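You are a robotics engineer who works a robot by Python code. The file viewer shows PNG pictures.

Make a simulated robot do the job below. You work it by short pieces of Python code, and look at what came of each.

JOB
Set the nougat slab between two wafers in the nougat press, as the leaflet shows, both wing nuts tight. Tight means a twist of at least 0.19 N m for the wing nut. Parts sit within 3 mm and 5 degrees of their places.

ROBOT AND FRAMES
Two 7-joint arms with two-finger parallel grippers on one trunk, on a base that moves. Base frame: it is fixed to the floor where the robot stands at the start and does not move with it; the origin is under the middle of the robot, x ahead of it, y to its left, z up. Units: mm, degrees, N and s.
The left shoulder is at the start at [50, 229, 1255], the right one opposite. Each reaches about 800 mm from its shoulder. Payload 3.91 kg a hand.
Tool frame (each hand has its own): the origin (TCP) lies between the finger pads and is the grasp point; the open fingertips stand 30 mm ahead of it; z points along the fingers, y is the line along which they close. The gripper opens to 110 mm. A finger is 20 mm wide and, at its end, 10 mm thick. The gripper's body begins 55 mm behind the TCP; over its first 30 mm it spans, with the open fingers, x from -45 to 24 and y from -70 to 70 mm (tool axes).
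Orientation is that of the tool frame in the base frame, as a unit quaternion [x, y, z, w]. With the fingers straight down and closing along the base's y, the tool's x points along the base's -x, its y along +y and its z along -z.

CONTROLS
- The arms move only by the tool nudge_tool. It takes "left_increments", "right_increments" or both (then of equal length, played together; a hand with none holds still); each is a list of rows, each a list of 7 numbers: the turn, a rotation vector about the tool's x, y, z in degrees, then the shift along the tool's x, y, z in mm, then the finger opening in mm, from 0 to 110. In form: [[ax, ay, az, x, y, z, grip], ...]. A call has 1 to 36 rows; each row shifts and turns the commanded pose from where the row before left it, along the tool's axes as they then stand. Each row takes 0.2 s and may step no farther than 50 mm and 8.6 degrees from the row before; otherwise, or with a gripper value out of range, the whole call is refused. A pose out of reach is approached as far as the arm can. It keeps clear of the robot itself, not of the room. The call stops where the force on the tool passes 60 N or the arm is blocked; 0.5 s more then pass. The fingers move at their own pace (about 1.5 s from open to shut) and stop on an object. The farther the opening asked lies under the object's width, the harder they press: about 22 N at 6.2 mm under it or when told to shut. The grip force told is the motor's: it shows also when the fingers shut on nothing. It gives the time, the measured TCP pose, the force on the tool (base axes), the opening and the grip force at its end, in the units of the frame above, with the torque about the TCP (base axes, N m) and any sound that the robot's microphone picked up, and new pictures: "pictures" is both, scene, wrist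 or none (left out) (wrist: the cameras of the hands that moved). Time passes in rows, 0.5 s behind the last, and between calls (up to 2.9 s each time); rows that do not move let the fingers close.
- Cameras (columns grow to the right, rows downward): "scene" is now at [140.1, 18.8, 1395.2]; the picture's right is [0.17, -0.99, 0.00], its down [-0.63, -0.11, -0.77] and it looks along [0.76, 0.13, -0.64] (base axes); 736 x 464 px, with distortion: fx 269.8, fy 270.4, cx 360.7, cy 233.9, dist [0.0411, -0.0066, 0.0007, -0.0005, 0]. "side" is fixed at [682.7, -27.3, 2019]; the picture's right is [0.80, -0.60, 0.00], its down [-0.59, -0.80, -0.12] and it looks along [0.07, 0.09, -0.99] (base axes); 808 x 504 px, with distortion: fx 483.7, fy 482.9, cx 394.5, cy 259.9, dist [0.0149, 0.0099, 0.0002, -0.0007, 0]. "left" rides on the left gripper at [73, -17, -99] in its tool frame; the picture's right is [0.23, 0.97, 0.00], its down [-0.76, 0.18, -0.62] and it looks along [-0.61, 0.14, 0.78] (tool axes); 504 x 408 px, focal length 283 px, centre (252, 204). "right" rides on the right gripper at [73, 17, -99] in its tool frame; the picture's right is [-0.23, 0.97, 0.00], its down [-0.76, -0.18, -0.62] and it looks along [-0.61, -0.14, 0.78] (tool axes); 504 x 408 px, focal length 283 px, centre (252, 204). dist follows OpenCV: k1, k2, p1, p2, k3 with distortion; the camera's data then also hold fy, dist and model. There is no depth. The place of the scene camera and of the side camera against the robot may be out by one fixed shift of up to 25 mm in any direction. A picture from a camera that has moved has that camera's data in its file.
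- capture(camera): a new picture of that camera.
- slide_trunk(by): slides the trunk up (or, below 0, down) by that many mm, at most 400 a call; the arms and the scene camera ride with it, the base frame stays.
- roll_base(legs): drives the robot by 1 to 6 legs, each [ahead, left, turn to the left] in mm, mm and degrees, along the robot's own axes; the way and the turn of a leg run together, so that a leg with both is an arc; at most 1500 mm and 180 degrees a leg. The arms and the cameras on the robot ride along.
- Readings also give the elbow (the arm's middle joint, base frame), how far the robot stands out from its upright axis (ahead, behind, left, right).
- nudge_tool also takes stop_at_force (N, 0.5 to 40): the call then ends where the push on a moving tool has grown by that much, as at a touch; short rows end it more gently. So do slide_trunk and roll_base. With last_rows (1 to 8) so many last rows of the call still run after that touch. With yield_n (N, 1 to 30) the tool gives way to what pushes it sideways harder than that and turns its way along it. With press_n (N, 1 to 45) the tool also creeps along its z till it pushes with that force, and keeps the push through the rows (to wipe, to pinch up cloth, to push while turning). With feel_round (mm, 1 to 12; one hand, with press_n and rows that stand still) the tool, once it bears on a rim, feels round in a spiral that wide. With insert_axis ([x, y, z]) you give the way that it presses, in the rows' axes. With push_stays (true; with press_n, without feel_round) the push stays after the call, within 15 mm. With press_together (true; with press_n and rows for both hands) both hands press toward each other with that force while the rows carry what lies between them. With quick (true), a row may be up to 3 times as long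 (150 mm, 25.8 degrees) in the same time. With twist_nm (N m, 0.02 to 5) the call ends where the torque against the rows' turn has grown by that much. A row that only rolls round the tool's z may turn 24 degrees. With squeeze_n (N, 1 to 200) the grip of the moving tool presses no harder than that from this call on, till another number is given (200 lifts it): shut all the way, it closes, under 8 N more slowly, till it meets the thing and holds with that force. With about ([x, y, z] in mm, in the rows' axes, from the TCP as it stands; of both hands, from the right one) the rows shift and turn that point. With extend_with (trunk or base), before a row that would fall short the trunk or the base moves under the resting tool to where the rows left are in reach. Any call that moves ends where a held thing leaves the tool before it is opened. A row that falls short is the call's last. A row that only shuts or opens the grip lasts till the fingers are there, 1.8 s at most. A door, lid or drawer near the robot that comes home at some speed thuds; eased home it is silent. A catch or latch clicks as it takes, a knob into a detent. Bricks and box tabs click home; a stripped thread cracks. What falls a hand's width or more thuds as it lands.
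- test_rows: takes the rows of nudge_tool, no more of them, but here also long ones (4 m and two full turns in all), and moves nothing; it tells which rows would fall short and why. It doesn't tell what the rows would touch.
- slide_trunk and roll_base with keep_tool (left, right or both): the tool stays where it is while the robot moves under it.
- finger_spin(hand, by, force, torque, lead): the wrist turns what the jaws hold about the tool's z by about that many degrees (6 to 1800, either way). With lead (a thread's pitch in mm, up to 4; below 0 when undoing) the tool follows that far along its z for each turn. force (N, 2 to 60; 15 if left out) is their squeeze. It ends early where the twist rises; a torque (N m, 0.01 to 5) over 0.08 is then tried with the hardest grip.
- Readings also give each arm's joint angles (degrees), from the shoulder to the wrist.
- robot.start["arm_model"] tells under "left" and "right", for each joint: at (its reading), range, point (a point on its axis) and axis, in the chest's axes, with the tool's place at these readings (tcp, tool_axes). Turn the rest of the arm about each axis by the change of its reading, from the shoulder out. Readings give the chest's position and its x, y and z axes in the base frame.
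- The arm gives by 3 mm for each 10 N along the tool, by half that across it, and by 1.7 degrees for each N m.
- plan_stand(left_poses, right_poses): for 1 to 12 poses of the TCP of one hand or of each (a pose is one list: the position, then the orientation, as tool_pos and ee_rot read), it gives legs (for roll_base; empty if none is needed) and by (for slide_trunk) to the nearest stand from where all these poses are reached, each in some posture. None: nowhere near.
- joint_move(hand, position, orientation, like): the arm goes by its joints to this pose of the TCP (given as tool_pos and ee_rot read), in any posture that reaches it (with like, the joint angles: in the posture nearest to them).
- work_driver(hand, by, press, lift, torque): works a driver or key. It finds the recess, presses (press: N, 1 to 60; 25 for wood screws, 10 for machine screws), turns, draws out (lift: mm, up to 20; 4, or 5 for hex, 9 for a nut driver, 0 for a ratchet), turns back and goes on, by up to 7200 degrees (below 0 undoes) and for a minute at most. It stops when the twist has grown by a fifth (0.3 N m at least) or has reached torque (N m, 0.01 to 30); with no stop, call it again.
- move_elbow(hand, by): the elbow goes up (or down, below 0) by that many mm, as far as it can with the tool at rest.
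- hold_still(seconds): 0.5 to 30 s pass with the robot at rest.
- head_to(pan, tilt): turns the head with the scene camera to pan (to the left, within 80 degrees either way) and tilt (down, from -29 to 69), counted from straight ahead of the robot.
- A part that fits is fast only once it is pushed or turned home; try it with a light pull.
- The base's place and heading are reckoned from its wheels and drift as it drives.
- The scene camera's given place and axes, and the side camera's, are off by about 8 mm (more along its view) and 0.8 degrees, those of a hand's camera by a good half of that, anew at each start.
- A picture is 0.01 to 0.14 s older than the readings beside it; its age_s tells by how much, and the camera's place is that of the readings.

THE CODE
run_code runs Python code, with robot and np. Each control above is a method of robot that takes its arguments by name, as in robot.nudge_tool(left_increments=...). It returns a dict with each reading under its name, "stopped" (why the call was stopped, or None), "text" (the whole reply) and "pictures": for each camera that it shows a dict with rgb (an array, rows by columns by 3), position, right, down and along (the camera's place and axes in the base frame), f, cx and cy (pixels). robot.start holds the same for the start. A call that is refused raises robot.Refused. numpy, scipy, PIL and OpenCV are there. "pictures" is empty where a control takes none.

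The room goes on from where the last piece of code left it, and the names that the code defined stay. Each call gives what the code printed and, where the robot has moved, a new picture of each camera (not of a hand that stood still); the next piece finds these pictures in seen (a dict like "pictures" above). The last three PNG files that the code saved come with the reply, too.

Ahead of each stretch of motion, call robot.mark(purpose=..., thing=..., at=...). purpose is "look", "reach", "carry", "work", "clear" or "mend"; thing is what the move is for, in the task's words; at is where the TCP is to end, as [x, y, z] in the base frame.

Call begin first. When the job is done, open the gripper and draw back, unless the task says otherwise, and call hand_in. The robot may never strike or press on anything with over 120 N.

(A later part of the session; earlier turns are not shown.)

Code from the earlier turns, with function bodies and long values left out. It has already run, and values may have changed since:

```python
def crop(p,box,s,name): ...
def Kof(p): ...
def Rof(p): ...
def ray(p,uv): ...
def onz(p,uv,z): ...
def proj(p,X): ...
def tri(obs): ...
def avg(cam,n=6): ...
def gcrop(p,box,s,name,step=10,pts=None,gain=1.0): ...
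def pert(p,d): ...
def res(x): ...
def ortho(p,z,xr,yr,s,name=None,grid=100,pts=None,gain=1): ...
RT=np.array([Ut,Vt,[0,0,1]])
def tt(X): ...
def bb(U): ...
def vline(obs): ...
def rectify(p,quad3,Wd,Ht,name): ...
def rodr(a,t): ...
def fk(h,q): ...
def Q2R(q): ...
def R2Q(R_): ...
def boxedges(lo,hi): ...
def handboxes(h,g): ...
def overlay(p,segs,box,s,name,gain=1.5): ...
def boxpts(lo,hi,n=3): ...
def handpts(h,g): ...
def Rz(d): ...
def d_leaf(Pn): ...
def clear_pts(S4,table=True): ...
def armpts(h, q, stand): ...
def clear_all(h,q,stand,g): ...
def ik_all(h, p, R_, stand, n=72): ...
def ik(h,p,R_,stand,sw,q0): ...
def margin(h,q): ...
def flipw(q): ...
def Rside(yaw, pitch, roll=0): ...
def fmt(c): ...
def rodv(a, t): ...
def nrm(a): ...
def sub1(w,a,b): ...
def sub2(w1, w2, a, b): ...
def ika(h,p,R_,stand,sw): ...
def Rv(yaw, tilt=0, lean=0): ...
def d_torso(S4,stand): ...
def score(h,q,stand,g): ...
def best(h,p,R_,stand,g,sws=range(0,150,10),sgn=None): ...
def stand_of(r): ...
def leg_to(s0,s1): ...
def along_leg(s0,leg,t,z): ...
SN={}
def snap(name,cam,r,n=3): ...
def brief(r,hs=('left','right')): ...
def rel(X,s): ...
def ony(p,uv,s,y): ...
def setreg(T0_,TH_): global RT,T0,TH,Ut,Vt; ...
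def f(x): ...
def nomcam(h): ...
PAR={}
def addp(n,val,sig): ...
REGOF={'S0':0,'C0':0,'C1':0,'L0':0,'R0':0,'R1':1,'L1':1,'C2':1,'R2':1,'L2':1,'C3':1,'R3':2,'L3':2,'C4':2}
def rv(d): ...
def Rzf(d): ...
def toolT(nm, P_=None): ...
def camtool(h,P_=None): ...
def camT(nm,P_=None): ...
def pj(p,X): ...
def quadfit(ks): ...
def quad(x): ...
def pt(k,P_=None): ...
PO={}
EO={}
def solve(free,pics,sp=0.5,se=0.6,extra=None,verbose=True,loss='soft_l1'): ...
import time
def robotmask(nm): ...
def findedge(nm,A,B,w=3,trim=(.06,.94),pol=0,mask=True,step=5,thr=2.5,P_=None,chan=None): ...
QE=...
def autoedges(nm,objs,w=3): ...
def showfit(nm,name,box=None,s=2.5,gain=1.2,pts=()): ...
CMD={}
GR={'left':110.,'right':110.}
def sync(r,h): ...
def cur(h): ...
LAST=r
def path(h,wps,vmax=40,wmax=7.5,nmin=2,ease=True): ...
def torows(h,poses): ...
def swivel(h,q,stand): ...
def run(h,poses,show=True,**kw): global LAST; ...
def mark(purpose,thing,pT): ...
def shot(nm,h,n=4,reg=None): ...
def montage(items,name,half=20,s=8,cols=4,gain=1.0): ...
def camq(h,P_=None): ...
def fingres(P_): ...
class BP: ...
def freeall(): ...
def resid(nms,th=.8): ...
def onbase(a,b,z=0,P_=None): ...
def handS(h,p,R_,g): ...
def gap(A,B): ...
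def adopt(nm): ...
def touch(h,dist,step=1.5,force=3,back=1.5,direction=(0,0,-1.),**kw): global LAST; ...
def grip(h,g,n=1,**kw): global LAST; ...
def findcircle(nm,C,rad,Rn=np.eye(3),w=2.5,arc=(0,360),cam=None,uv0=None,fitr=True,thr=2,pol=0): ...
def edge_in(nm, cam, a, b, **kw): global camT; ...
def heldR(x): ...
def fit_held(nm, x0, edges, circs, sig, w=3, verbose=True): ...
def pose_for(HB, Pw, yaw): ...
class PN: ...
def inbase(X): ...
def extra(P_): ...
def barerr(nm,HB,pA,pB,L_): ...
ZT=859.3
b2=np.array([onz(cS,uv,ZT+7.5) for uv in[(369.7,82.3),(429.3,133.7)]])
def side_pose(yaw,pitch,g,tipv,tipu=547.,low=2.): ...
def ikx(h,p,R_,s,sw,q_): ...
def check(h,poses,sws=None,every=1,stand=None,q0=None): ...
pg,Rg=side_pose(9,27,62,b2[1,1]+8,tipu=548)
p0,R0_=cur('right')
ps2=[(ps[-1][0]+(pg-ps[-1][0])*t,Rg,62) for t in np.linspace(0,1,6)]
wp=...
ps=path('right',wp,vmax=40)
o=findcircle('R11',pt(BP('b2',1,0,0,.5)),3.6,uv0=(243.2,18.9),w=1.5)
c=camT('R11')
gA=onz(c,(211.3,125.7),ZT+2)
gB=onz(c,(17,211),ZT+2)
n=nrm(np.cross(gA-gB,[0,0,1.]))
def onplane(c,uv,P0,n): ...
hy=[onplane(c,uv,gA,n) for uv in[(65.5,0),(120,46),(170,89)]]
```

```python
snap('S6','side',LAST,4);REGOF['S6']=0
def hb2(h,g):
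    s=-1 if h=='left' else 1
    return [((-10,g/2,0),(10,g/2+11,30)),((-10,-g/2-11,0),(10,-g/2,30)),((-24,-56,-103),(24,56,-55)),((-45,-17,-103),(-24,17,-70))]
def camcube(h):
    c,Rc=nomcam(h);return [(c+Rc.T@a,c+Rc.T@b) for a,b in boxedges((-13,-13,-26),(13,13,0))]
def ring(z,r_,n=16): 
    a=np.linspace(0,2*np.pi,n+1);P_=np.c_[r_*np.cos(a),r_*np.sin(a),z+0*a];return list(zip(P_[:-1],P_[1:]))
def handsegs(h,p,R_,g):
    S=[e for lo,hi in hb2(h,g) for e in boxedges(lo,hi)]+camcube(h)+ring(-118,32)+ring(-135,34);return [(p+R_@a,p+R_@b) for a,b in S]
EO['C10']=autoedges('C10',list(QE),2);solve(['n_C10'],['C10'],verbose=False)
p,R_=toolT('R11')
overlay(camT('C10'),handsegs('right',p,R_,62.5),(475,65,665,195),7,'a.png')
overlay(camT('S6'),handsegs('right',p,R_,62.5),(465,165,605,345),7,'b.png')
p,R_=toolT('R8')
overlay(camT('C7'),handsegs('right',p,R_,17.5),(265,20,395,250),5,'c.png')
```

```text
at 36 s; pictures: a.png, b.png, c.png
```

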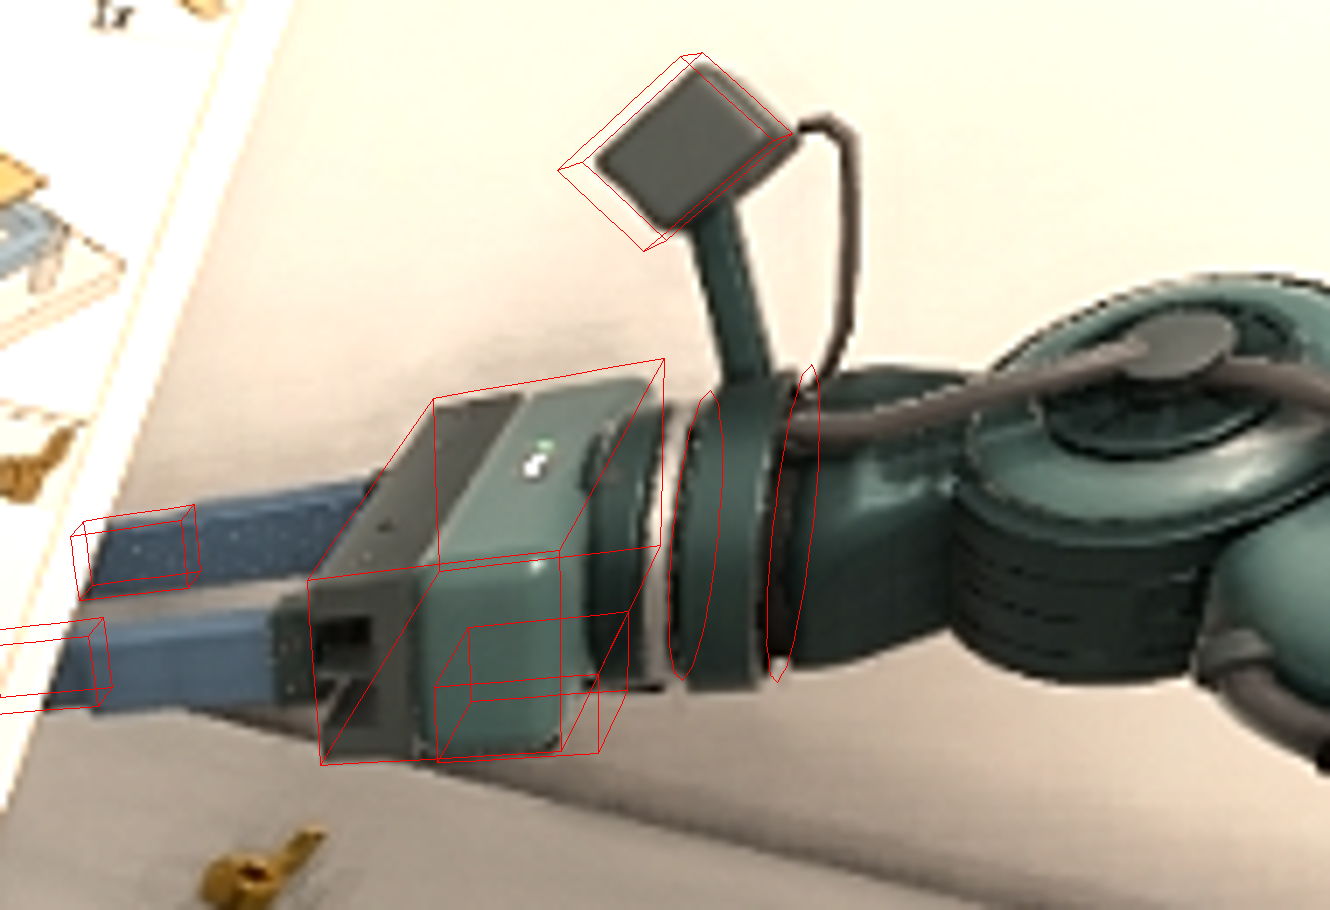

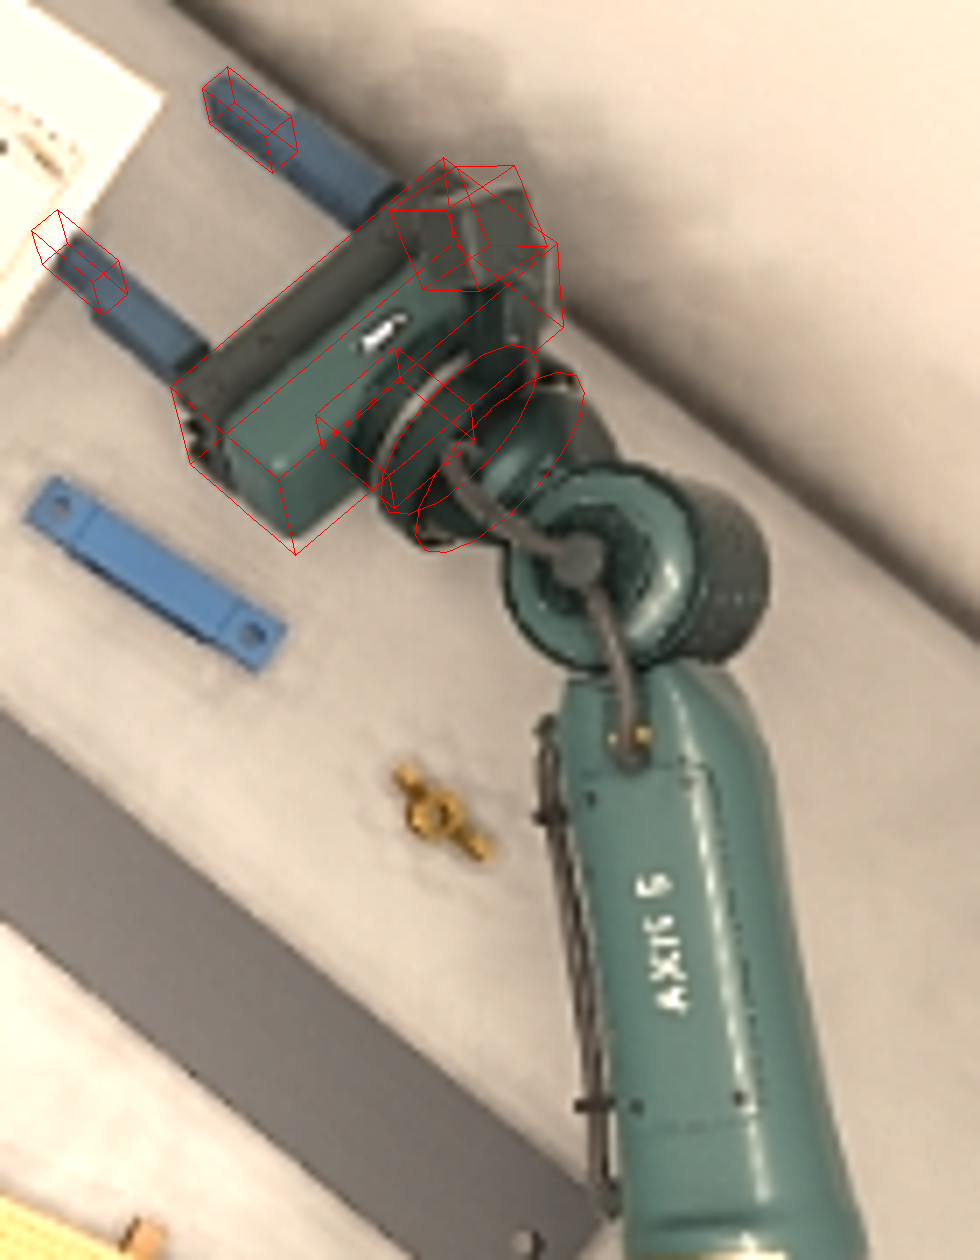

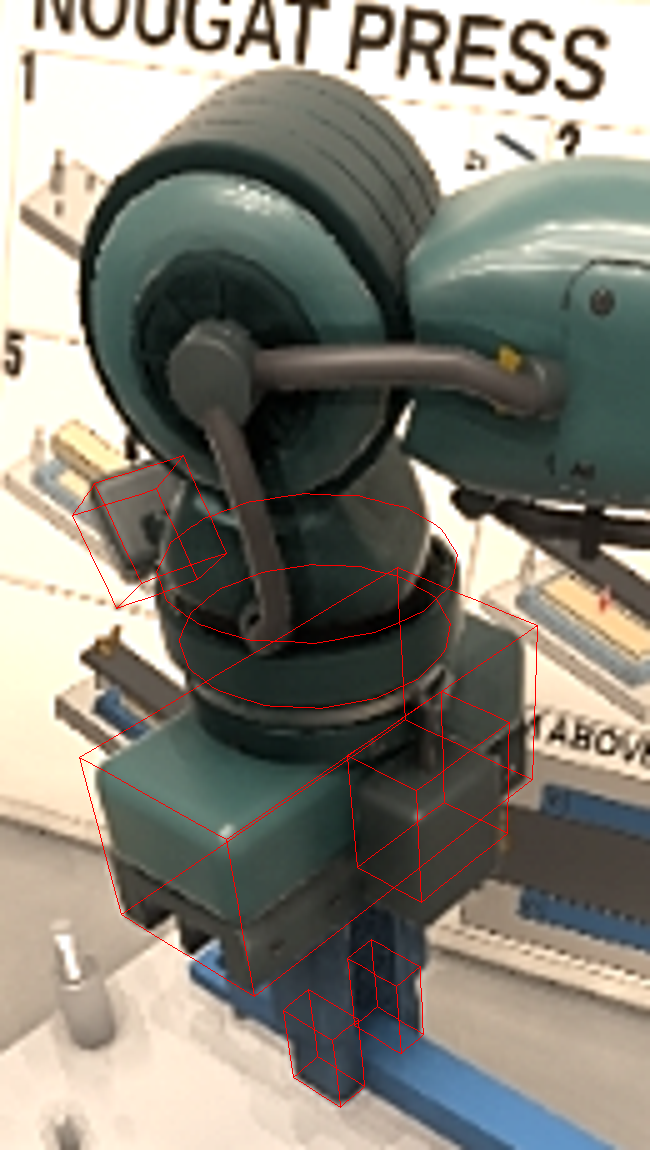

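```python
def surf(lo,hi,d=8):
    lo=np.array(lo,float);hi=np.array(hi,float);ax=[np.linspace(lo[i],hi[i],max(2,int(np.ceil((hi[i]-lo[i])/d))+1)) for i in range(3)]
    g=np.stack(np.meshgrid(*ax,indexing='ij'),-1).reshape(-1,3);on=(np.isclose(g,lo)|np.isclose(g,hi)).sum(1)>=1;return g[on]
def cyl(z0,z1,r_,d=8):
    a=np.linspace(0,2*np.pi,24,endpoint=False);return np.vstack([np.c_[r_*np.cos(a),r_*np.sin(a),z+0*a] for z in np.linspace(z0,z1,int(abs(z1-z0)/d)+2)])
_HB={}
def handdense(h,g):
    if h not in _HB:
        c,Rc=nomcam(h);cube=c+surf((-13,-13,-30),(13,13,0))@Rc
        stalk=np.linspace([33,0,-126],c-15*Rc[2],8)
        _HB[h]=np.vstack([np.c_[X,np.full(len(X),r_)] for X,r_ in[(surf((-24,-56,-102),(24,56,-55)),0),(surf((-45,-17,-101),(-24,17,-60)),0),(cube,0),(stalk,7),(cyl(-103,-155,34),0),(np.array([[0,0,-190.]]),47)]])
    F=np.vstack([surf((-10,g/2,0),(10,g/2+10.5,30),5),surf((-11,g/2,-55),(11,g/2+15.5,0))]);F=np.vstack([F,F*[1,-1,1]])
    return np.c_[F,np.zeros(len(F))],_HB[h]
ribn=nrm(np.cross(gA-gB,[0,0,1.]));ribn*=np.sign(ribn[1]);ribu=nrm(gA-gB);ribh=nrm(hy[0]-gA);ribo=np.cross(ribn,ribh);ribo*=np.sign(ribo[0])
def d_rib(Pn):
    q=Pn-gA;a=np.maximum(np.abs(q@ribn-1.5)-1.5,0);b=q@ribo
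    return np.where((b<0)&(a==0),b,np.hypot(a,np.maximum(b,0)))
footc=np.array([493.45,-504.8,ZT])
def d_foot(Pn):
    q=Pn-footc;return np.sqrt(np.maximum(q@ribu,0)**2+np.maximum(-(q@ribn),0)**2+np.maximum(q[:,2]-2.5,0)**2)
WALLB=573.
def clr(h,p,R_,g,s,sw=82,arm=True):
    F,B=handdense(h,g);Fw=F[:,:3]@R_.T+p;Bw=B[:,:3]@R_.T+p;rb=B[:,3]
    o=dict(rib=min(d_rib(Fw).min(),(d_rib(Bw)-rb).min()),wall=min(WALLB-Fw[:,0].max(),(WALLB-Bw[:,0]-rb).min()),card=(d_leaf(Bw)-rb).min(),table=min((Bw[:,2]-rb).min()-ZT,(d_foot(Bw)-rb).min()),ftab=min(Fw[:,2].min()-ZT,d_foot(Fw).min()))
    if arm:
        f,D=ik_all(h,p,R_,s);o['reach']=603-D
        if f is not None:
            el=Rz(s[2])@f(sw)+[s[0],s[1],s[3]];wr=p-190*R_[:,2];t=np.linspace(.2,.9,15);X=el+t[:,None]*(wr-el)
            o['forearm']=(d_leaf(X)-np.interp(t,[.2,.5,.9],[47,40,35])).min();o['elbowtab']=el[2]-70-ZT
    return o
from scipy.optimize import minimize
s=stand_of(LAST);hole=pt(BP('b2',1,0,0,.5));print(hole)
def press_pose(x,g):
    R_=Rside(*x[:3]);cs=np.array([[sx*9,sy*(g/2+9),29] for sx in(-1,1) for sy in(-1,1)]);c=cs[np.argmin((cs@R_.T)[:,2])]
    return hole+[0,0,-.5]-R_@c,R_
def obj(x,g,dz,ret=False):
    p,R_=press_pose(x,g);w={}
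    for t in(0,15,30,45,60):
        for k,v in clr('right',p+[0,-t,0],R_,g,(*s[:3],s[3]+dz),arm=t==0).items():
            if k!='ftab': w[k]=min(w.get(k,999),v)
    return w if ret else -min(w.values())
for g in(0,40,80):
  for dz in(0,-70):
    for r0 in(-70,-45,45,70):
        so=minimize(obj,[8,30,r0],args=(g,dz),method='Nelder-Mead',options=dict(maxfev=150,initial_simplex=np.array([[8,30,r0],[14,30,r0],[8,24,r0],[8,30,r0+12]])))
        print(g,dz,so.x.round(),{k:int(v) for k,v in obj(so.x,g,dz,True).items()})
```

```text
[ 535.92 -316.63  866.87]
0 0 [ 11.  35. -62.] {'rib': 1, 'wall': 2, 'card': 40, 'table': 15, 'reach': 1, 'forearm': 2, 'elbowtab': 116}
0 0 [  9.  26. -60.] {'rib': 0, 'wall': 0, 'card': 46, 'table': 0, 'reach': 0, 'forearm': 24, 'elbowtab': 102}
0 0 [14. 28. 22.] {'rib': -4, 'wall': -4, 'card': 48, 'table': 16, 'reach': 14, 'forearm': 19, 'elbowtab': 100}
0 0 [24. 27. 41.] {'rib': -5, 'wall': -5, 'card': 27, 'table': 7, 'reach': 32, 'forearm': 7, 'elbowtab': 95}
0 -70 [ 12.  38. -63.] {'rib': 2, 'wall': 2, 'card': 40, 'table': 19, 'reach': 6, 'forearm': 4, 'elbowtab': 83}
0 -70 [  9.  27. -61.] {'rib': 0, 'wall': 0, 'card': 46, 'table': 1, 'reach': 10, 'forearm': 34, 'elbowtab': 65}
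0 -70 [14. 28. 22.] {'rib': -4, 'wall': -4, 'card': 48, 'table': 16, 'reach': 25, 'forearm': 26, 'elbowtab': 63}
0 -70 [24. 27. 41.] {'rib': -5, 'wall': -5, 'card': 27, 'table': 7, 'reach': 44, 'forearm': 12, 'elbowtab': 59}
40 0 [ 17.  28. -64.] {'rib': 0, 'wall': 0, 'card': 37, 'table': 19, 'reach': 10, 'forearm': 8, 'elbowtab': 110}
40 0 [ 17.  22. -61.] {'rib': 0, 'wall': 0, 'card': 40, 'table': 10, 'reach': 13, 'forearm': 22, 'elbowtab': 100}
40 0 [10. 30. 29.] {'rib': -5, 'wall': -5, 'card': 39, 'table': 26, 'reach': 14, 'forearm': 8, 'elbowtab': 108}
40 0 [19. 28. 43.] {'rib': -6, 'wall': -6, 'card': 23, 'table': 20, 'reach': 29, 'forearm': 0, 'elbowtab': 103}
40 -70 [ 16.  31. -67.] {'rib': 1, 'wall': 1, 'card': 36, 'table': 24, 'reach': 14, 'forearm': 7, 'elbowtab': 79}
40 -70 [ 17.  22. -61.] {'rib': 0, 'wall': 0, 'card': 40, 'table': 10, 'reach': 24, 'forearm': 30, 'elbowtab': 63}
40 -70 [10. 30. 29.] {'rib': -5, 'wall': -5, 'card': 39, 'table': 26, 'reach': 23, 'forearm': 15, 'elbowtab': 71}
40 -70 [19. 28. 43.] {'rib': -6, 'wall': -6, 'card': 23, 'table': 20, 'reach': 38, 'forearm': 6, 'elbowtab': 67}
80 0 [ 14.  26. -74.] {'rib': -1, 'wall': -1, 'card': 33, 'table': 33, 'reach': 2, 'forearm': 5, 'elbowtab': 117}
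80 0 [ 13.  23. -73.] {'rib': -1, 'wall': -1, 'card': 34, 'table': 30, 'reach': 3, 'forearm': 12, 'elbowtab': 113}
80 0 [13. 30. 43.] {'rib': -6, 'wall': -7, 'card': 20, 'table': 34, 'reach': 23, 'forearm': -7, 'elbowtab': 114}
80 0 [17. 26. 51.] {'rib': -6, 'wall': -6, 'card': 16, 'table': 30, 'reach': 31, 'forearm': -4, 'elbowtab': 108}
80 -70 [ 13.  27. -73.] {'rib': -2, 'wall': -2, 'card': 33, 'table': 36, 'reach': 6, 'forearm': 9, 'elbowtab': 84}
80 -70 [ 13.  23. -73.] {'rib': -1, 'wall': -1, 'card': 34, 'table': 30, 'reach': 12, 'forearm': 20, 'elbowtab': 76}
80 -70 [12. 32. 42.] {'rib': -7, 'wall': -7, 'card': 18, 'table': 38, 'reach': 26, 'forearm': -7, 'elbowtab': 82}
80 -70 [19. 27. 54.] {'rib': -6, 'wall': -6, 'card': 12, 'table': 32, 'reach': 38, 'forearm': -5, 'elbowtab': 74}
at 36 s; pictures: none, as the robot has not moved
```

```python
from scipy.optimize import differential_evolution
def press2(x,g,cu,cv):
    R_=Rside(*x[:3]);cs=np.array([[sx*9,sy*(g/2+9.5),27] for sx in(-1,1) for sy in(-1,1)]);c=cs[np.argmin((cs@R_.T)[:,2])]
    return np.array([cu,cv,hole[2]])-R_@c,R_
def obj2(x,cv,ret=False,dz=0):
    p,R_=press2(x,x[3],x[4],cv);w={}
    for t in(0,20,40,60,85):
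        for k,v in clr('right',p+[-t*x[5],-t,0],R_,x[3],(*s[:3],s[3]+dz),arm=t==0).items():
            if k!='ftab': w[k]=min(w.get(k,999),v)
    return w if ret else -min(w.values())
t0=time.time()
for nm,cv,cub in(('hole',hole[1],(hole[0]-.01,hole[0]+.01)),('end',hole[1]-5,(hole[0]-6,hole[0]+6))):
    for rb in((-86,-50),(-130,-94)):
        so=differential_evolution(obj2,[(-3,20),(0,35),rb,(20,110),cub,(-.1,.2)],args=(cv,),popsize=8,maxiter=25,seed=1,polish=False)
        print(nm,so.x.round(2),{k:int(v) for k,v in obj2(so.x,cv,True).items()},round(time.time()-t0))
```

```text
hole [ 17.55  30.07 -61.06  24.35 535.92   0.02] {'rib': 1, 'wall': 0, 'card': 37, 'table': 16, 'reach': 11, 'forearm': 5, 'elbowtab': 109} 7
hole [   0.27    8.02 -128.13  108.78  535.93   -0.05] {'rib': 3, 'wall': 11, 'card': 61, 'table': 15, 'reach': 3, 'forearm': 43, 'elbowtab': 90} 12
end [  7.22   0.34 -85.22 103.89 532.51   0.11] {'rib': 2, 'wall': 9, 'card': 33, 'table': 12, 'reach': 3, 'forearm': 55, 'elbowtab': 79} 19
end [   3.09    0.78 -119.07  109.52  531.77    0.1 ] {'rib': 7, 'wall': 20, 'card': 47, 'table': 8, 'reach': 7, 'forearm': 57, 'elbowtab': 78} 26
at 36 s; pictures: none, as the robot has not moved
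```

```python
def parts(p,R_,g):
    F,B=handdense('right',g);Bw=B[:,:3]@R_.T+p;iscam=B[:,0]>36;d=d_rib(Bw)-B[:,3]
    Fw=F[:,:3]@R_.T+p
    return dict(camrib=d[iscam].min(),bodyrib=d[~iscam].min(),camz=(Bw[iscam,2]-B[iscam,3]).min()-ZT,bodyz=(Bw[~iscam,2]-B[~iscam,3]).min()-ZT,fz=Fw[F[:,2]<=0,2].min()-ZT,frib=d_rib(Fw).min())
for x in[(6,3,-90),(5,3,-100),(4,3,-105),(3,3,-110),(2,4,-115),(4,6,-110)]:
  for g,cu in((110,536),(110,532)):
    # middle of the lower finger's lowest tip edge or corner over the lap
    R_=Rside(*x);sy=-np.sign(R_[2,1]);cx=0 if x[2]==-90 else 9
    p=np.array([cu,hole[1]-5,hole[2]])-R_@np.array([cx,sy*(g/2+9.5),27])
    w={}
    for t in(0,20,40,60,85):
        pp=p+[-.06*t,-t,0]
        for k,v in {**clr('right',pp,R_,g,s,arm=t==0),**parts(pp,R_,g)}.items(): w[k]=min(w.get(k,999),v)
    print(x,g,cu,p.round(),{k:int(w[k]) for k in('camrib','bodyrib','frib','wall','camz','bodyz','fz','reach','forearm')})
```

```text
(6, 3, -90) 110 536 [ 534. -345.  933.] {'camrib': 2, 'bodyrib': 28, 'frib': 37, 'wall': 0, 'camz': 75, 'bodyz': 20, 'fz': 2, 'reach': -5, 'forearm': 46}
(6, 3, -90) 110 532 [ 530. -345.  933.] {'camrib': 2, 'bodyrib': 24, 'frib': 33, 'wall': 4, 'camz': 75, 'bodyz': 20, 'fz': 2, 'reach': -1, 'forearm': 50}
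(5, 3, -100) 110 536 [ 532. -345.  933.] {'camrib': 3, 'bodyrib': 36, 'frib': 48, 'wall': 0, 'camz': 69, 'bodyz': 17, 'fz': 2, 'reach': -6, 'forearm': 44}
(5, 3, -100) 110 532 [ 528. -345.  933.] {'camrib': 3, 'bodyrib': 33, 'frib': 44, 'wall': 3, 'camz': 69, 'bodyz': 17, 'fz': 2, 'reach': -2, 'forearm': 49}
(4, 3, -105) 110 536 [ 526. -345.  933.] {'camrib': 4, 'bodyrib': 36, 'frib': 50, 'wall': 3, 'camz': 62, 'bodyz': 16, 'fz': 2, 'reach': -4, 'forearm': 47}
(4, 3, -105) 110 532 [ 522. -345.  933.] {'camrib': 4, 'bodyrib': 33, 'frib': 46, 'wall': 7, 'camz': 62, 'bodyz': 16, 'fz': 2, 'reach': -1, 'forearm': 50}
(3, 3, -110) 110 536 [ 521. -345.  932.] {'camrib': 6, 'bodyrib': 31, 'frib': 41, 'wall': 6, 'camz': 53, 'bodyz': 14, 'fz': 2, 'reach': -3, 'forearm': 49}
(3, 3, -110) 110 532 [ 517. -345.  932.] {'camrib': 6, 'bodyrib': 27, 'frib': 38, 'wall': 10, 'camz': 53, 'bodyz': 14, 'fz': 2, 'reach': 0, 'forearm': 51}
(2, 4, -115) 110 536 [ 516. -344.  931.] {'camrib': 7, 'bodyrib': 22, 'frib': 30, 'wall': 11, 'camz': 45, 'bodyz': 14, 'fz': 3, 'reach': -1, 'forearm': 49}
(2, 4, -115) 110 532 [ 512. -344.  931.] {'camrib': 6, 'bodyrib': 18, 'frib': 26, 'wall': 15, 'camz': 45, 'bodyz': 14, 'fz': 3, 'reach': 2, 'forearm': 51}
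(4, 6, -110) 110 536 [ 521. -341.  933.] {'camrib': 0, 'bodyrib': 31, 'frib': 41, 'wall': 8, 'camz': 60, 'bodyz': 18, 'fz': 4, 'reach': 1, 'forearm': 47}
(4, 6, -110) 110 532 [ 517. -341.  933.] {'camrib': 0, 'bodyrib': 27, 'frib': 38, 'wall': 12, 'camz': 60, 'bodyz': 18, 'fz': 4, 'reach': 4, 'forearm': 49}
at 36 s; pictures: none, as the robot has not moved
```

```python
def press3(x,g,cu,cv):
    R_=Rside(*x);sy=-np.sign(R_[2,1]);return np.array([cu,cv,hole[2]])-R_@np.array([9,sy*(g/2+9.5),27]),R_
for x,cu in[((3,4,-117),532),((5,4,-105),531)]:
  pp,Rp=press3(x,110,cu,hole[1]-5);print(x,pp,{k:int(v) for k,v in {**clr('right',pp,Rp,110,s),**parts(pp,Rp,110)}.items()})
  for dv,dz in((0,0),(-80,5),(-150,15)):
    for sw in(0,20,40,60,82):
        qs=[q for q in ika('right',pp+[0,dv,dz],Rp,s,sw) if abs(q[0]-70)<70]
        print(dv,sw,[q.round().tolist() for q in qs],armpts('right',qs[0],s)[3].round() if qs else None)
```

```text
(3, 4, -117) [ 509.58 -343.13  930.16] {'rib': 4, 'wall': 18, 'card': 51, 'table': 14, 'ftab': 3, 'reach': 6, 'forearm': 53, 'elbowtab': 84, 'camrib': 4, 'bodyrib': 14, 'camz': 41, 'bodyz': 14, 'fz': 3, 'frib': 38}
0 0 [[60.0, 6.0, -5.0, 33.0, 91.0, -63.0, -22.0], [60.0, 6.0, -5.0, 33.0, -89.0, 63.0, 158.0]] [ 235. -665.  967.]
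0 20 [[60.0, 11.0, -22.0, 33.0, 109.0, -57.0, -24.0], [60.0, 11.0, -22.0, 33.0, -71.0, 57.0, 156.0]] [ 242. -681.  970.]
0 40 [[62.0, 14.0, -40.0, 33.0, 128.0, -52.0, -27.0], [62.0, 14.0, -40.0, 33.0, -52.0, 52.0, 153.0]] [ 250. -694.  978.]
0 60 [[66.0, 17.0, -58.0, 33.0, 148.0, -48.0, -33.0], [66.0, 17.0, -58.0, 33.0, -32.0, 48.0, 147.0]] [ 257. -703.  991.]
0 82 [[70.0, 19.0, -78.0, 33.0, 172.0, -46.0, -41.0], [70.0, 19.0, -78.0, 33.0, -8.0, 46.0, 139.0]] [ 264. -707. 1008.]
-80 0 [[50.0, 12.0, 4.0, 51.0, 87.0, -72.0, -13.0], [50.0, 12.0, 4.0, 51.0, -93.0, 72.0, 167.0]] [ 224. -710.  928.]
-80 20 [[51.0, 19.0, -14.0, 51.0, 104.0, -63.0, -15.0], [51.0, 19.0, -14.0, 51.0, -76.0, 63.0, 165.0]] [ 232. -740.  934.]
-80 40 [[53.0, 26.0, -32.0, 51.0, 123.0, -55.0, -19.0], [53.0, 26.0, -32.0, 51.0, -57.0, 55.0, 161.0]] [ 243. -767.  950.]
-80 60 [[59.0, 31.0, -52.0, 51.0, 144.0, -49.0, -27.0], [59.0, 31.0, -52.0, 51.0, -36.0, 49.0, 153.0]] [ 255. -785.  974.]
-80 82 [[67.0, 35.0, -75.0, 51.0, 170.0, -45.0, -38.0], [67.0, 35.0, -75.0, 51.0, -10.0, 45.0, 142.0]] [ 267. -793. 1006.]
-150 0 [[46.0, 17.0, 10.0, 59.0, 87.0, -79.0, -9.0], [46.0, 17.0, 10.0, 59.0, -93.0, 79.0, 171.0]] [ 219. -744.  915.]
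-150 20 [[45.0, 26.0, -7.0, 59.0, 104.0, -69.0, -10.0], [45.0, 26.0, -7.0, 59.0, -76.0, 69.0, 170.0]] [ 225. -782.  922.]
-150 40 [[48.0, 34.0, -25.0, 59.0, 122.0, -60.0, -15.0], [48.0, 34.0, -25.0, 59.0, -58.0, 60.0, 165.0]] [ 234. -816.  942.]
-150 60 [[53.0, 41.0, -46.0, 59.0, 142.0, -53.0, -23.0], [53.0, 41.0, -46.0, 59.0, -38.0, 53.0, 157.0]] [ 244. -839.  971.]
-150 82 [[64.0, 45.0, -71.0, 59.0, 168.0, -48.0, -36.0], [64.0, 45.0, -71.0, 59.0, -12.0, 48.0, 144.0]] [ 257. -851. 1009.]
(5, 4, -105) [ 521.08 -343.27  933.23] {'rib': 1, 'wall': 9, 'card': 46, 'table': 17, 'ftab': 3, 'reach': 3, 'forearm': 51, 'elbowtab': 87, 'camrib': 1, 'bodyrib': 30, 'camz': 64, 'bodyz': 17, 'fz': 3, 'frib': 48}
0 0 [[62.0, 6.0, -6.0, 30.0, 93.0, -61.0, -11.0], [62.0, 6.0, -6.0, 30.0, -87.0, 61.0, 169.0]] [ 239. -664.  977.]
0 20 [[62.0, 10.0, -23.0, 30.0, 111.0, -56.0, -13.0], [62.0, 10.0, -23.0, 30.0, -69.0, 56.0, 167.0]] [ 245. -677.  979.]
0 40 [[64.0, 14.0, -41.0, 30.0, 129.0, -51.0, -16.0], [64.0, 14.0, -41.0, 30.0, -51.0, 51.0, 164.0]] [ 251. -688.  986.]
0 60 [[67.0, 16.0, -58.0, 30.0, 149.0, -48.0, -21.0], [67.0, 16.0, -58.0, 30.0, -31.0, 48.0, 159.0]] [ 258. -696.  997.]
0 82 [[71.0, 18.0, -78.0, 30.0, 172.0, -46.0, -29.0], [71.0, 18.0, -78.0, 30.0, -8.0, 46.0, 151.0]] [ 263. -699. 1011.]
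-80 0 [[52.0, 12.0, 3.0, 49.0, 87.0, -70.0, -2.0], [52.0, 12.0, 3.0, 49.0, -93.0, 70.0, 178.0]] [ 228. -709.  934.]
-80 20 [[52.0, 19.0, -15.0, 49.0, 104.0, -61.0, -3.0], [52.0, 19.0, -15.0, 49.0, -76.0, 61.0, 177.0]] [ 236. -738.  940.]
-80 40 [[55.0, 26.0, -33.0, 49.0, 123.0, -54.0, -7.0], [55.0, 26.0, -33.0, 49.0, -57.0, 54.0, 173.0]] [ 246. -763.  955.]
-80 60 [[60.0, 31.0, -52.0, 49.0, 144.0, -48.0, -15.0], [60.0, 31.0, -52.0, 49.0, -36.0, 48.0, 165.0]] [ 257. -781.  978.]
-80 82 [[67.0, 34.0, -75.0, 49.0, 170.0, -44.0, -26.0], [67.0, 34.0, -75.0, 49.0, -10.0, 44.0, 154.0]] [ 268. -788. 1008.]
-150 0 [[47.0, 17.0, 10.0, 57.0, 87.0, -78.0, 3.0], [47.0, 17.0, 10.0, 57.0, -93.0, 78.0, -177.0]] [ 223. -743.  920.]
-150 20 [[47.0, 26.0, -8.0, 57.0, 104.0, -67.0, 1.0], [47.0, 26.0, -8.0, 57.0, -76.0, 67.0, -179.0]] [ 229. -780.  928.]
-150 40 [[49.0, 33.0, -26.0, 57.0, 122.0, -58.0, -3.0], [49.0, 33.0, -26.0, 57.0, -58.0, 59.0, 177.0]] [ 237. -812.  947.]
-150 60 [[55.0, 40.0, -46.0, 57.0, 142.0, -51.0, -11.0], [55.0, 40.0, -46.0, 57.0, -38.0, 52.0, 169.0]] [ 247. -835.  974.]
-150 82 [[65.0, 45.0, -71.0, 57.0, 168.0, -47.0, -24.0], [65.0, 45.0, -71.0, 57.0, -12.0, 47.0, 156.0]] [ 258. -847. 1011.]
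at 36 s; pictures: none, as the robot has not moved
```

```python
def multi(h,segs):
    # segs: lists of waypoints, or ('roll',deg); gives one list of poses
    keep=(CMD[h],GR[h]);out=[]
    for sg in segs:
        if sg[0]=='roll':
            p,R_=cur(h);n=int(np.ceil(abs(sg[1])/23.8));ps=[(p,R_@Rz(sg[1]*(i+1)/n),GR[h]) for i in range(n)]
        else: ps=path(h,sg[0],**sg[1])
        out+=ps;CMD[h]=(bb(ps[-1][0]),RT.T@ps[-1][1]);GR[h]=ps[-1][2]
    CMD[h],GR[h]=keep;return out
_torows=torows
def torows(h,poses):
    rows=_torows(h,poses);return [[0. if abs(v)<1e-6 else v for v in q] for q in rows]
def sweep(ps,h='right',sw=80):
    w={};s=stand_of(LAST)
    for i,(p,R_,g) in enumerate(ps):
        for k,v in clr(h,p,R_,g,s,sw).items(): w[k]=min(w.get(k,(999,0)),(int(v),i))
    print(w)
adopt('R11')
pp,Rp=press3((2.5,4,-117),110,532.5,hole[1]-5);print(pp,{k:int(v) for k,v in {**clr('right',pp,Rp,110,s),**parts(pp,Rp,110)}.items()})
pv=pp+[-3,-62,14]
ps=multi('right',[([((452,-560,990),Rside(7,10,28),110)],dict(ease=False,wmax=7.5)),('roll',200),([((492,-500,968),Rside(2.5,4,243)),(pv,Rp)],dict(vmax=35))])
check('right',ps,sws=[65,82]);sweep(ps);print(robot.test_rows(right_increments=torows('right',ps+[(pp,Rp,110)]))['text'])
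```

```text
adopt shift [ 2.24 -2.09  0.42] [0.01 0.11 0.16]
[ 510.27 -343.32  930.16] {'rib': 6, 'wall': 17, 'card': 53, 'table': 14, 'ftab': 3, 'reach': 4, 'forearm': 52, 'elbowtab': 85, 'camrib': 6, 'bodyrib': 15, 'camz': 41, 'bodyz': 14, 'fz': 3, 'frib': 38}
 sw 65 rows 20 margin (9, 7) D 570 qend [ 62.  30. -58.  50. -31.  47. 152.] {'fing.back': (17, 0), 'body.back': (19, 19), 'fing.leaf': (6, 12), 'fing.table': (18, 19), 'body.table': (27, 19), 'body.leaf': (42, 18)}
 sw 82 rows 20 margin (22, 7) D 570 qend [ 69.  33. -76.  50. -11.  44. 143.] {'fing.back': (17, 0), 'body.back': (19, 19), 'fing.leaf': (6, 12), 'fing.table': (18, 19), 'body.table': (27, 19), 'body.leaf': (42, 18)}
{'rib': (27, 19), 'wall': (16, 0), 'card': (40, 19), 'table': (28, 19), 'ftab': (17, 19), 'reach': (32, 19), 'forearm': (103, 19), 'elbowtab': (82, 18)}
every row is in reach
at 36 s; pictures: scene, side
```

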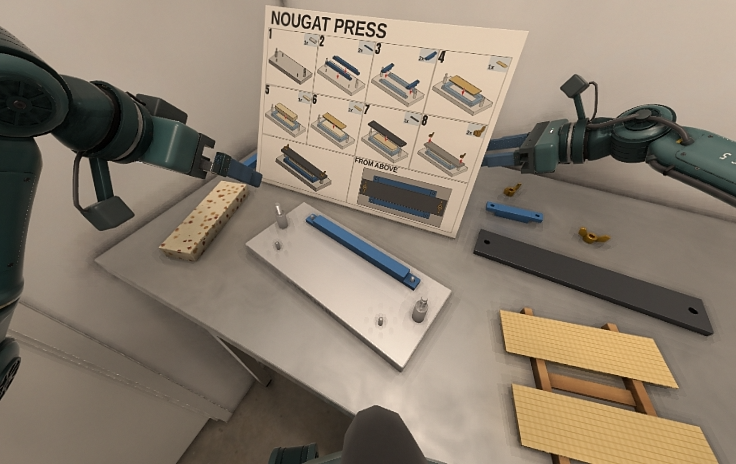

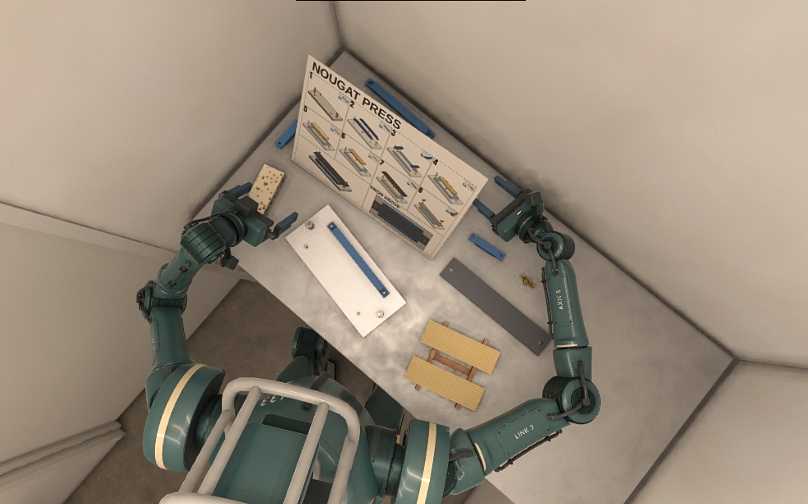

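```python
ps=multi('right',[([((460,-575,990),Rside(7,10,28),62)],dict(ease=False,wmax=7.5)),('roll',200),([((494,-500,968),Rside(2.5,4,243),110),(pv,Rp)],dict(vmax=35))])
check('right',ps,sws=[82]);sweep(ps)
mark('reach','second long frame bar',pp)
r=run('right',ps);shot('R12','right');shot('C11','scene')
gcrop(SN['R12'],(0,0,504,330),2.8,'a.png',step=20,pts=pj(camT('R12'),[hole,gA,pt(BP('b2',1,1,-1,0)),pt(BP('b2',1,1,1,0)),*hy]),gain=1.3)
```

```text
sw 82 rows 20 margin (24, 7) D 570 qend [ 69.  33. -76.  50. -11.  44. 143.] {'fing.back': (25, 18), 'body.back': (19, 19), 'fing.leaf': (22, 14), 'fing.table': (18, 19), 'body.table': (27, 19), 'body.leaf': (42, 18)}
{'rib': (27, 19), 'wall': (20, 19), 'card': (40, 19), 'table': (28, 19), 'ftab': (17, 19), 'reach': (32, 19), 'forearm': (103, 19), 'elbowtab': (82, 19)}
t 40.8 stopped None stand [-175.1 -581.    27.2 1112.1]
right tcpT [ 508.8 -404.   945.3] q [76.0, 32.7, -94.7, 48.5, 10.9, 45.0, 132.7] elbowT [ 278. -776. 1043.] open 109.5 gf 0.2 F [0.2, 0.1, 0.2] M [0.04, 0.01, 0.0]
["right joints allow a turn about the tool's z of: [50.0, -330.0]", 'stops so far: 1']
   err [1.5 1.3 1.1] [ 0.08 -0.16 -0.12] swivel 97.0
at 41 s; pictures: scene, right, side, a.png
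```

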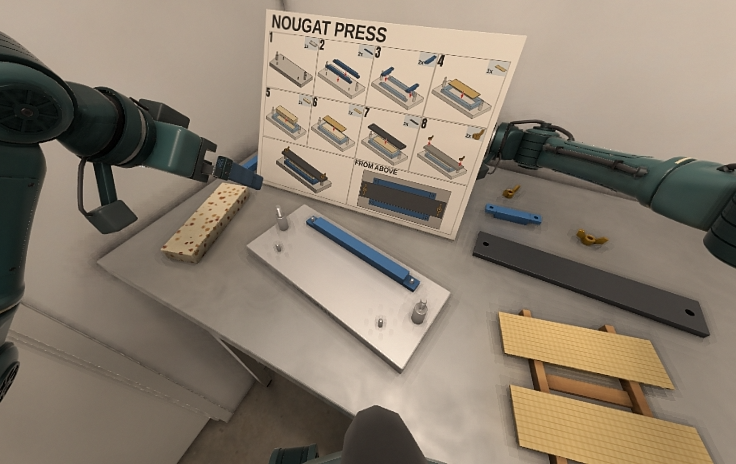

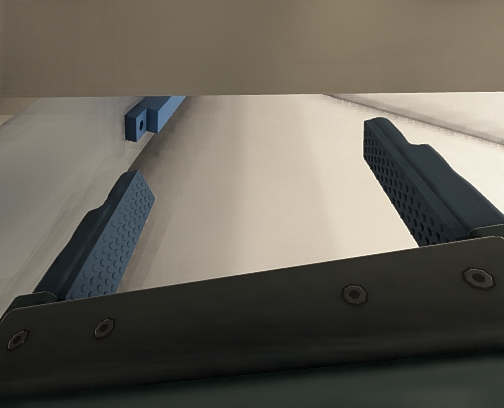

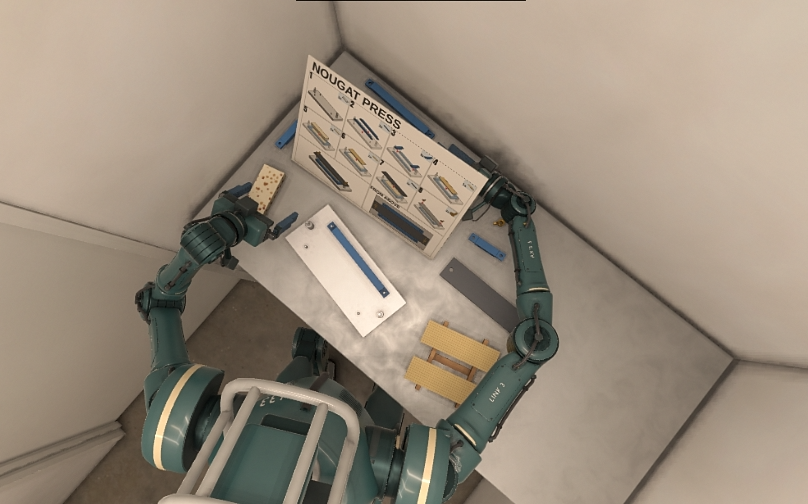

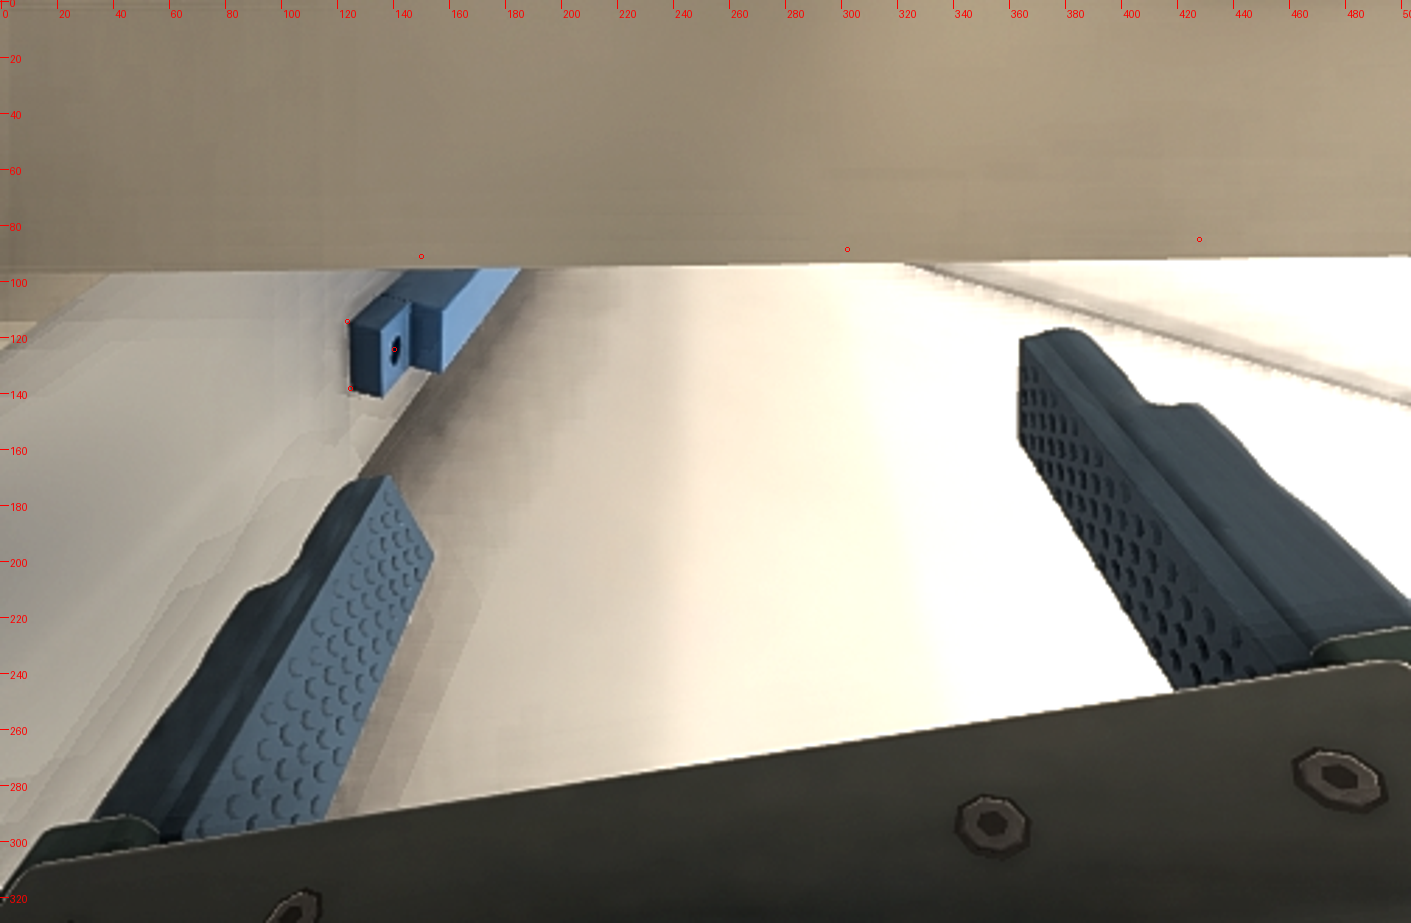

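```python
o=findcircle('R12',hole,3.6,uv0=(140.7,124.5),w=1.5);print(o)
PO['R12']={BP('b2',1,0,0,.5):o[0],BP('b2',1,1,-1,0):(124.6,114.3),BP('b2',1,1,1,0):(124.8,138.6),BP('b2',1,1,1,.5):(136.5,141.3),BP('b2',1,-1,1,1):(157.3,133),BP('b2',1,-1,-1,1):(157.5,110)}
so=solve(['b2','n_R12','n_R11'],['S0','R11','R12']);resid(['R11','R12'],.3);hole=pt(BP('b2',1,0,0,.5));print(hole,PAR['n_R12'])
c12=camT('R12');c11=camT('R11')
o_,va=ray(c12,(40,96.5));_,vb=ray(c12,(480,91));n12=nrm(np.cross(va,vb))
print('rib edge',[onplane(c11,uv,o_,n12).round(1) for uv in[(211.3,125.7),(170,89),(120,46),(65.5,0)]], 'before',gA,hy)
p,R_=toolT('R12');print(p,parts(p,R_,110))
# outer profile of the lower finger, in tool axes
cq=camq('right')
print([onplane(cq,uv,np.array([8.,0,0]),np.array([1.,0,0])).round(1) for uv in[(131,170.5),(125,172),(121,175.5),(117,181),(110,191),(104,202)]])
```

```text
((np.float64(140.94), np.float64(124.91)), np.float64(3.42), 0.1, 48)
cost 16.0 n 275
b2 [ 539.6  -217.93  -92.16] +- [0.77 0.74 0.42]
R11 {BP('b2', 1, 0, 0, 0.5): [0.1, -0.3], BP('b2', 1, 1, 1, 0): [0.0, 0.3]} []
R12 {BP('b2', 1, 0, 0, 0.5): [0.3, -0.6], BP('b2', 1, 1, 1, 0): [0.6, -0.0], BP('b2', 1, -1, 1, 1): [-1.4, 0.2], BP('b2', 1, -1, -1, 1): [-0.8, 0.4]} []
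[ 535.88 -316.98  866.87] [ 0.2   0.01 -0.64 -0.01 -0.   -0.  ]
rib edge [array([ 477.6, -423.1,  863.3]), array([ 464.3, -423.2,  909.6]), array([ 453.2, -424.1,  947.3]), array([ 444.7, -425.2,  975.5])] before [ 477.26 -420.86  861.3 ] [array([ 443.95, -423.09,  974.88]), array([ 452.7 , -422.5 ,  946.62]), array([ 463.97, -421.75,  908.71])]
[ 507.44 -403.89  944.01] {'camrib': np.float64(66.19599100573105), 'bodyrib': np.float64(35.0597668277779), 'camz': np.float64(54.80955033719761), 'bodyz': np.float64(27.873144314158026), 'fz': np.float64(17.140005585413064), 'frib': np.float64(27.835642932945003)}
[array([  8. , -62.2,  33.5]), array([  8. , -65.6,  33.3]), array([  8. , -66.8,  30.3]), array([  8. , -67.1,  25.4]), array([  8. , -67.5,  17. ]), array([  8. , -66.9,   8.2])]
at 41 s; pictures: none, as the robot has not moved
```

```python
gA=gA+[.4,-1.8,0];adopt('R12')
pp,Rp=press3((2.5,4,-117),110,533,hole[1]-4.5);print(pp,parts(pp,Rp,110))
p,R_=cur('right')
ps=path('right',[(pp+[0,-22,7],Rp),(pp+[0,0,5],Rp)],vmax=12)
r=run('right',ps,stop_at_force=5)
if not r['stopped']:
    mark('work','second long frame bar',pp)
    r=touch('right',10,1.25,4,0)
shot('R13','right');snap('S7','side',LAST,3);print(tt(r['right_tool_pos'])-pp)
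```

```text
adopt shift [ 0.17  1.44 -0.15] [ 0.03 -0.21 -0.06]
[ 510.77 -343.17  930.16] {'camrib': np.float64(4.1134469396837146), 'bodyrib': np.float64(15.435032159069806), 'camz': np.float64(41.39706198358999), 'bodyz': np.float64(14.05197666496565), 'fz': np.float64(3.21474731351384), 'frib': np.float64(39.946843577768384)}
t 43.7 stopped None stand [-175.2 -581.    27.2 1112.1]
right tcpT [ 511.  -343.   935.9] q [75.3, 19.2, -94.5, 31.8, 10.5, 47.9, 133.8] elbowT [ 269. -704. 1037.] open 109.5 gf 0.1 F [0.6, -0.2, 0.1] M [0.03, 0.03, -0.01]
["right joints allow a turn about the tool's z of: [40.0, -320.0]", 'stops so far: 1']
   err [0.2 0.2 0.7] [-0.   -0.17 -0.13] swivel 95.0
t 45.6 stopped stopped in row 7 (right hand): the force on the tool changed by as much as was asked; the commanded pose now lies on the row's line, as far along as the tool got stand [-175.3 -581.1   27.2 1112.1]
right tcpT [ 510.  -344.6  932. ] q [74.7, 18.7, -94.1, 30.7, 10.6, 48.6, 133.1] elbowT [ 267. -704. 1031.] open 109.5 gf 0.1 F [-0.8, -0.3, 1.1] M [0.05, 0.05, -0.01]
["right joints allow a turn about the tool's z of: [40.0, -320.0]", 'stops so far: 1', "stopped in row 7 (right hand): the force on the tool changed by as much as was asked; the commanded pose now lies on the row's line, as far along as the tool got"]
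   moved [-0.7 -1.4 -3.2]
[-0.73 -1.43  1.84]
at 46 s; pictures: scene, right, side
```

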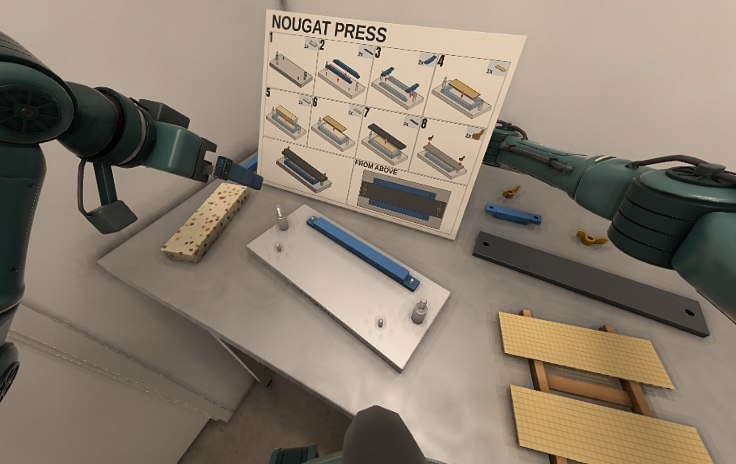

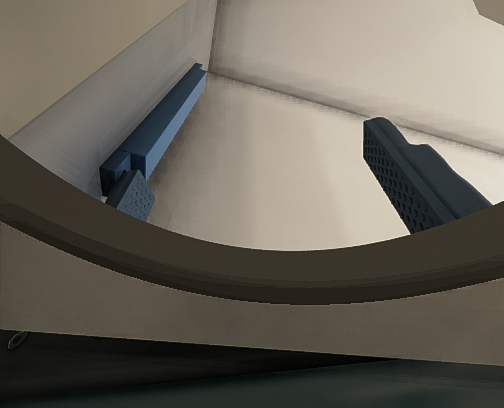

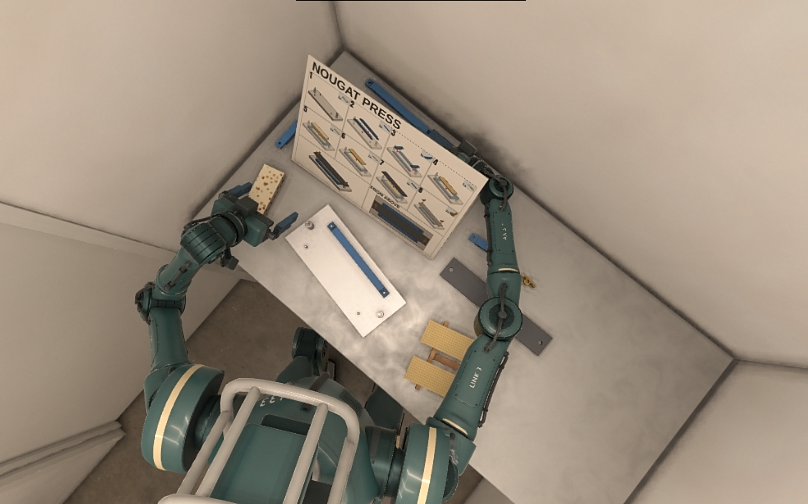

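```python
gcrop(SN['R13'],(85,130,185,230),8,'a.png',gain=1.5)
p,R_=cur('right');dn=(R_.T@[0,0,-1.]).tolist()
ps=[(p+[0,-t,0],R_,110) for t in(0,0,3,10,20,32,45,58,68,72)]
mark('work','second long frame bar',ps[-1][0])
r=run('right',ps,press_n=5,insert_axis=dn);sync(r,'right');shot('R14','right');snap('S8','side',LAST,3)
gcrop(SN['R14'],(85,130,185,230),8,'b.png',gain=1.5)
```

```text
t 47.9 stopped None stand [-175.7 -581.2   27.2 1112.1]
right tcpT [ 510.2 -414.1  930.8] q [73.7, 32.7, -92.9, 46.3, 10.4, 47.5, 131.4] elbowT [ 274. -777. 1034.] open 108.7 gf 0.2 F [-0.5, 0.3, 5.3] M [0.22, -0.05, -0.02]
["right joints allow a turn about the tool's z of: [50.0, -330.0]", 'stops so far: 1']
   err [ 0.2  2.5 -1.2] [ 0.29  0.21 -0.03] swivel 96.0
at 48 s; pictures: scene, right, side, a.png, b.png
```

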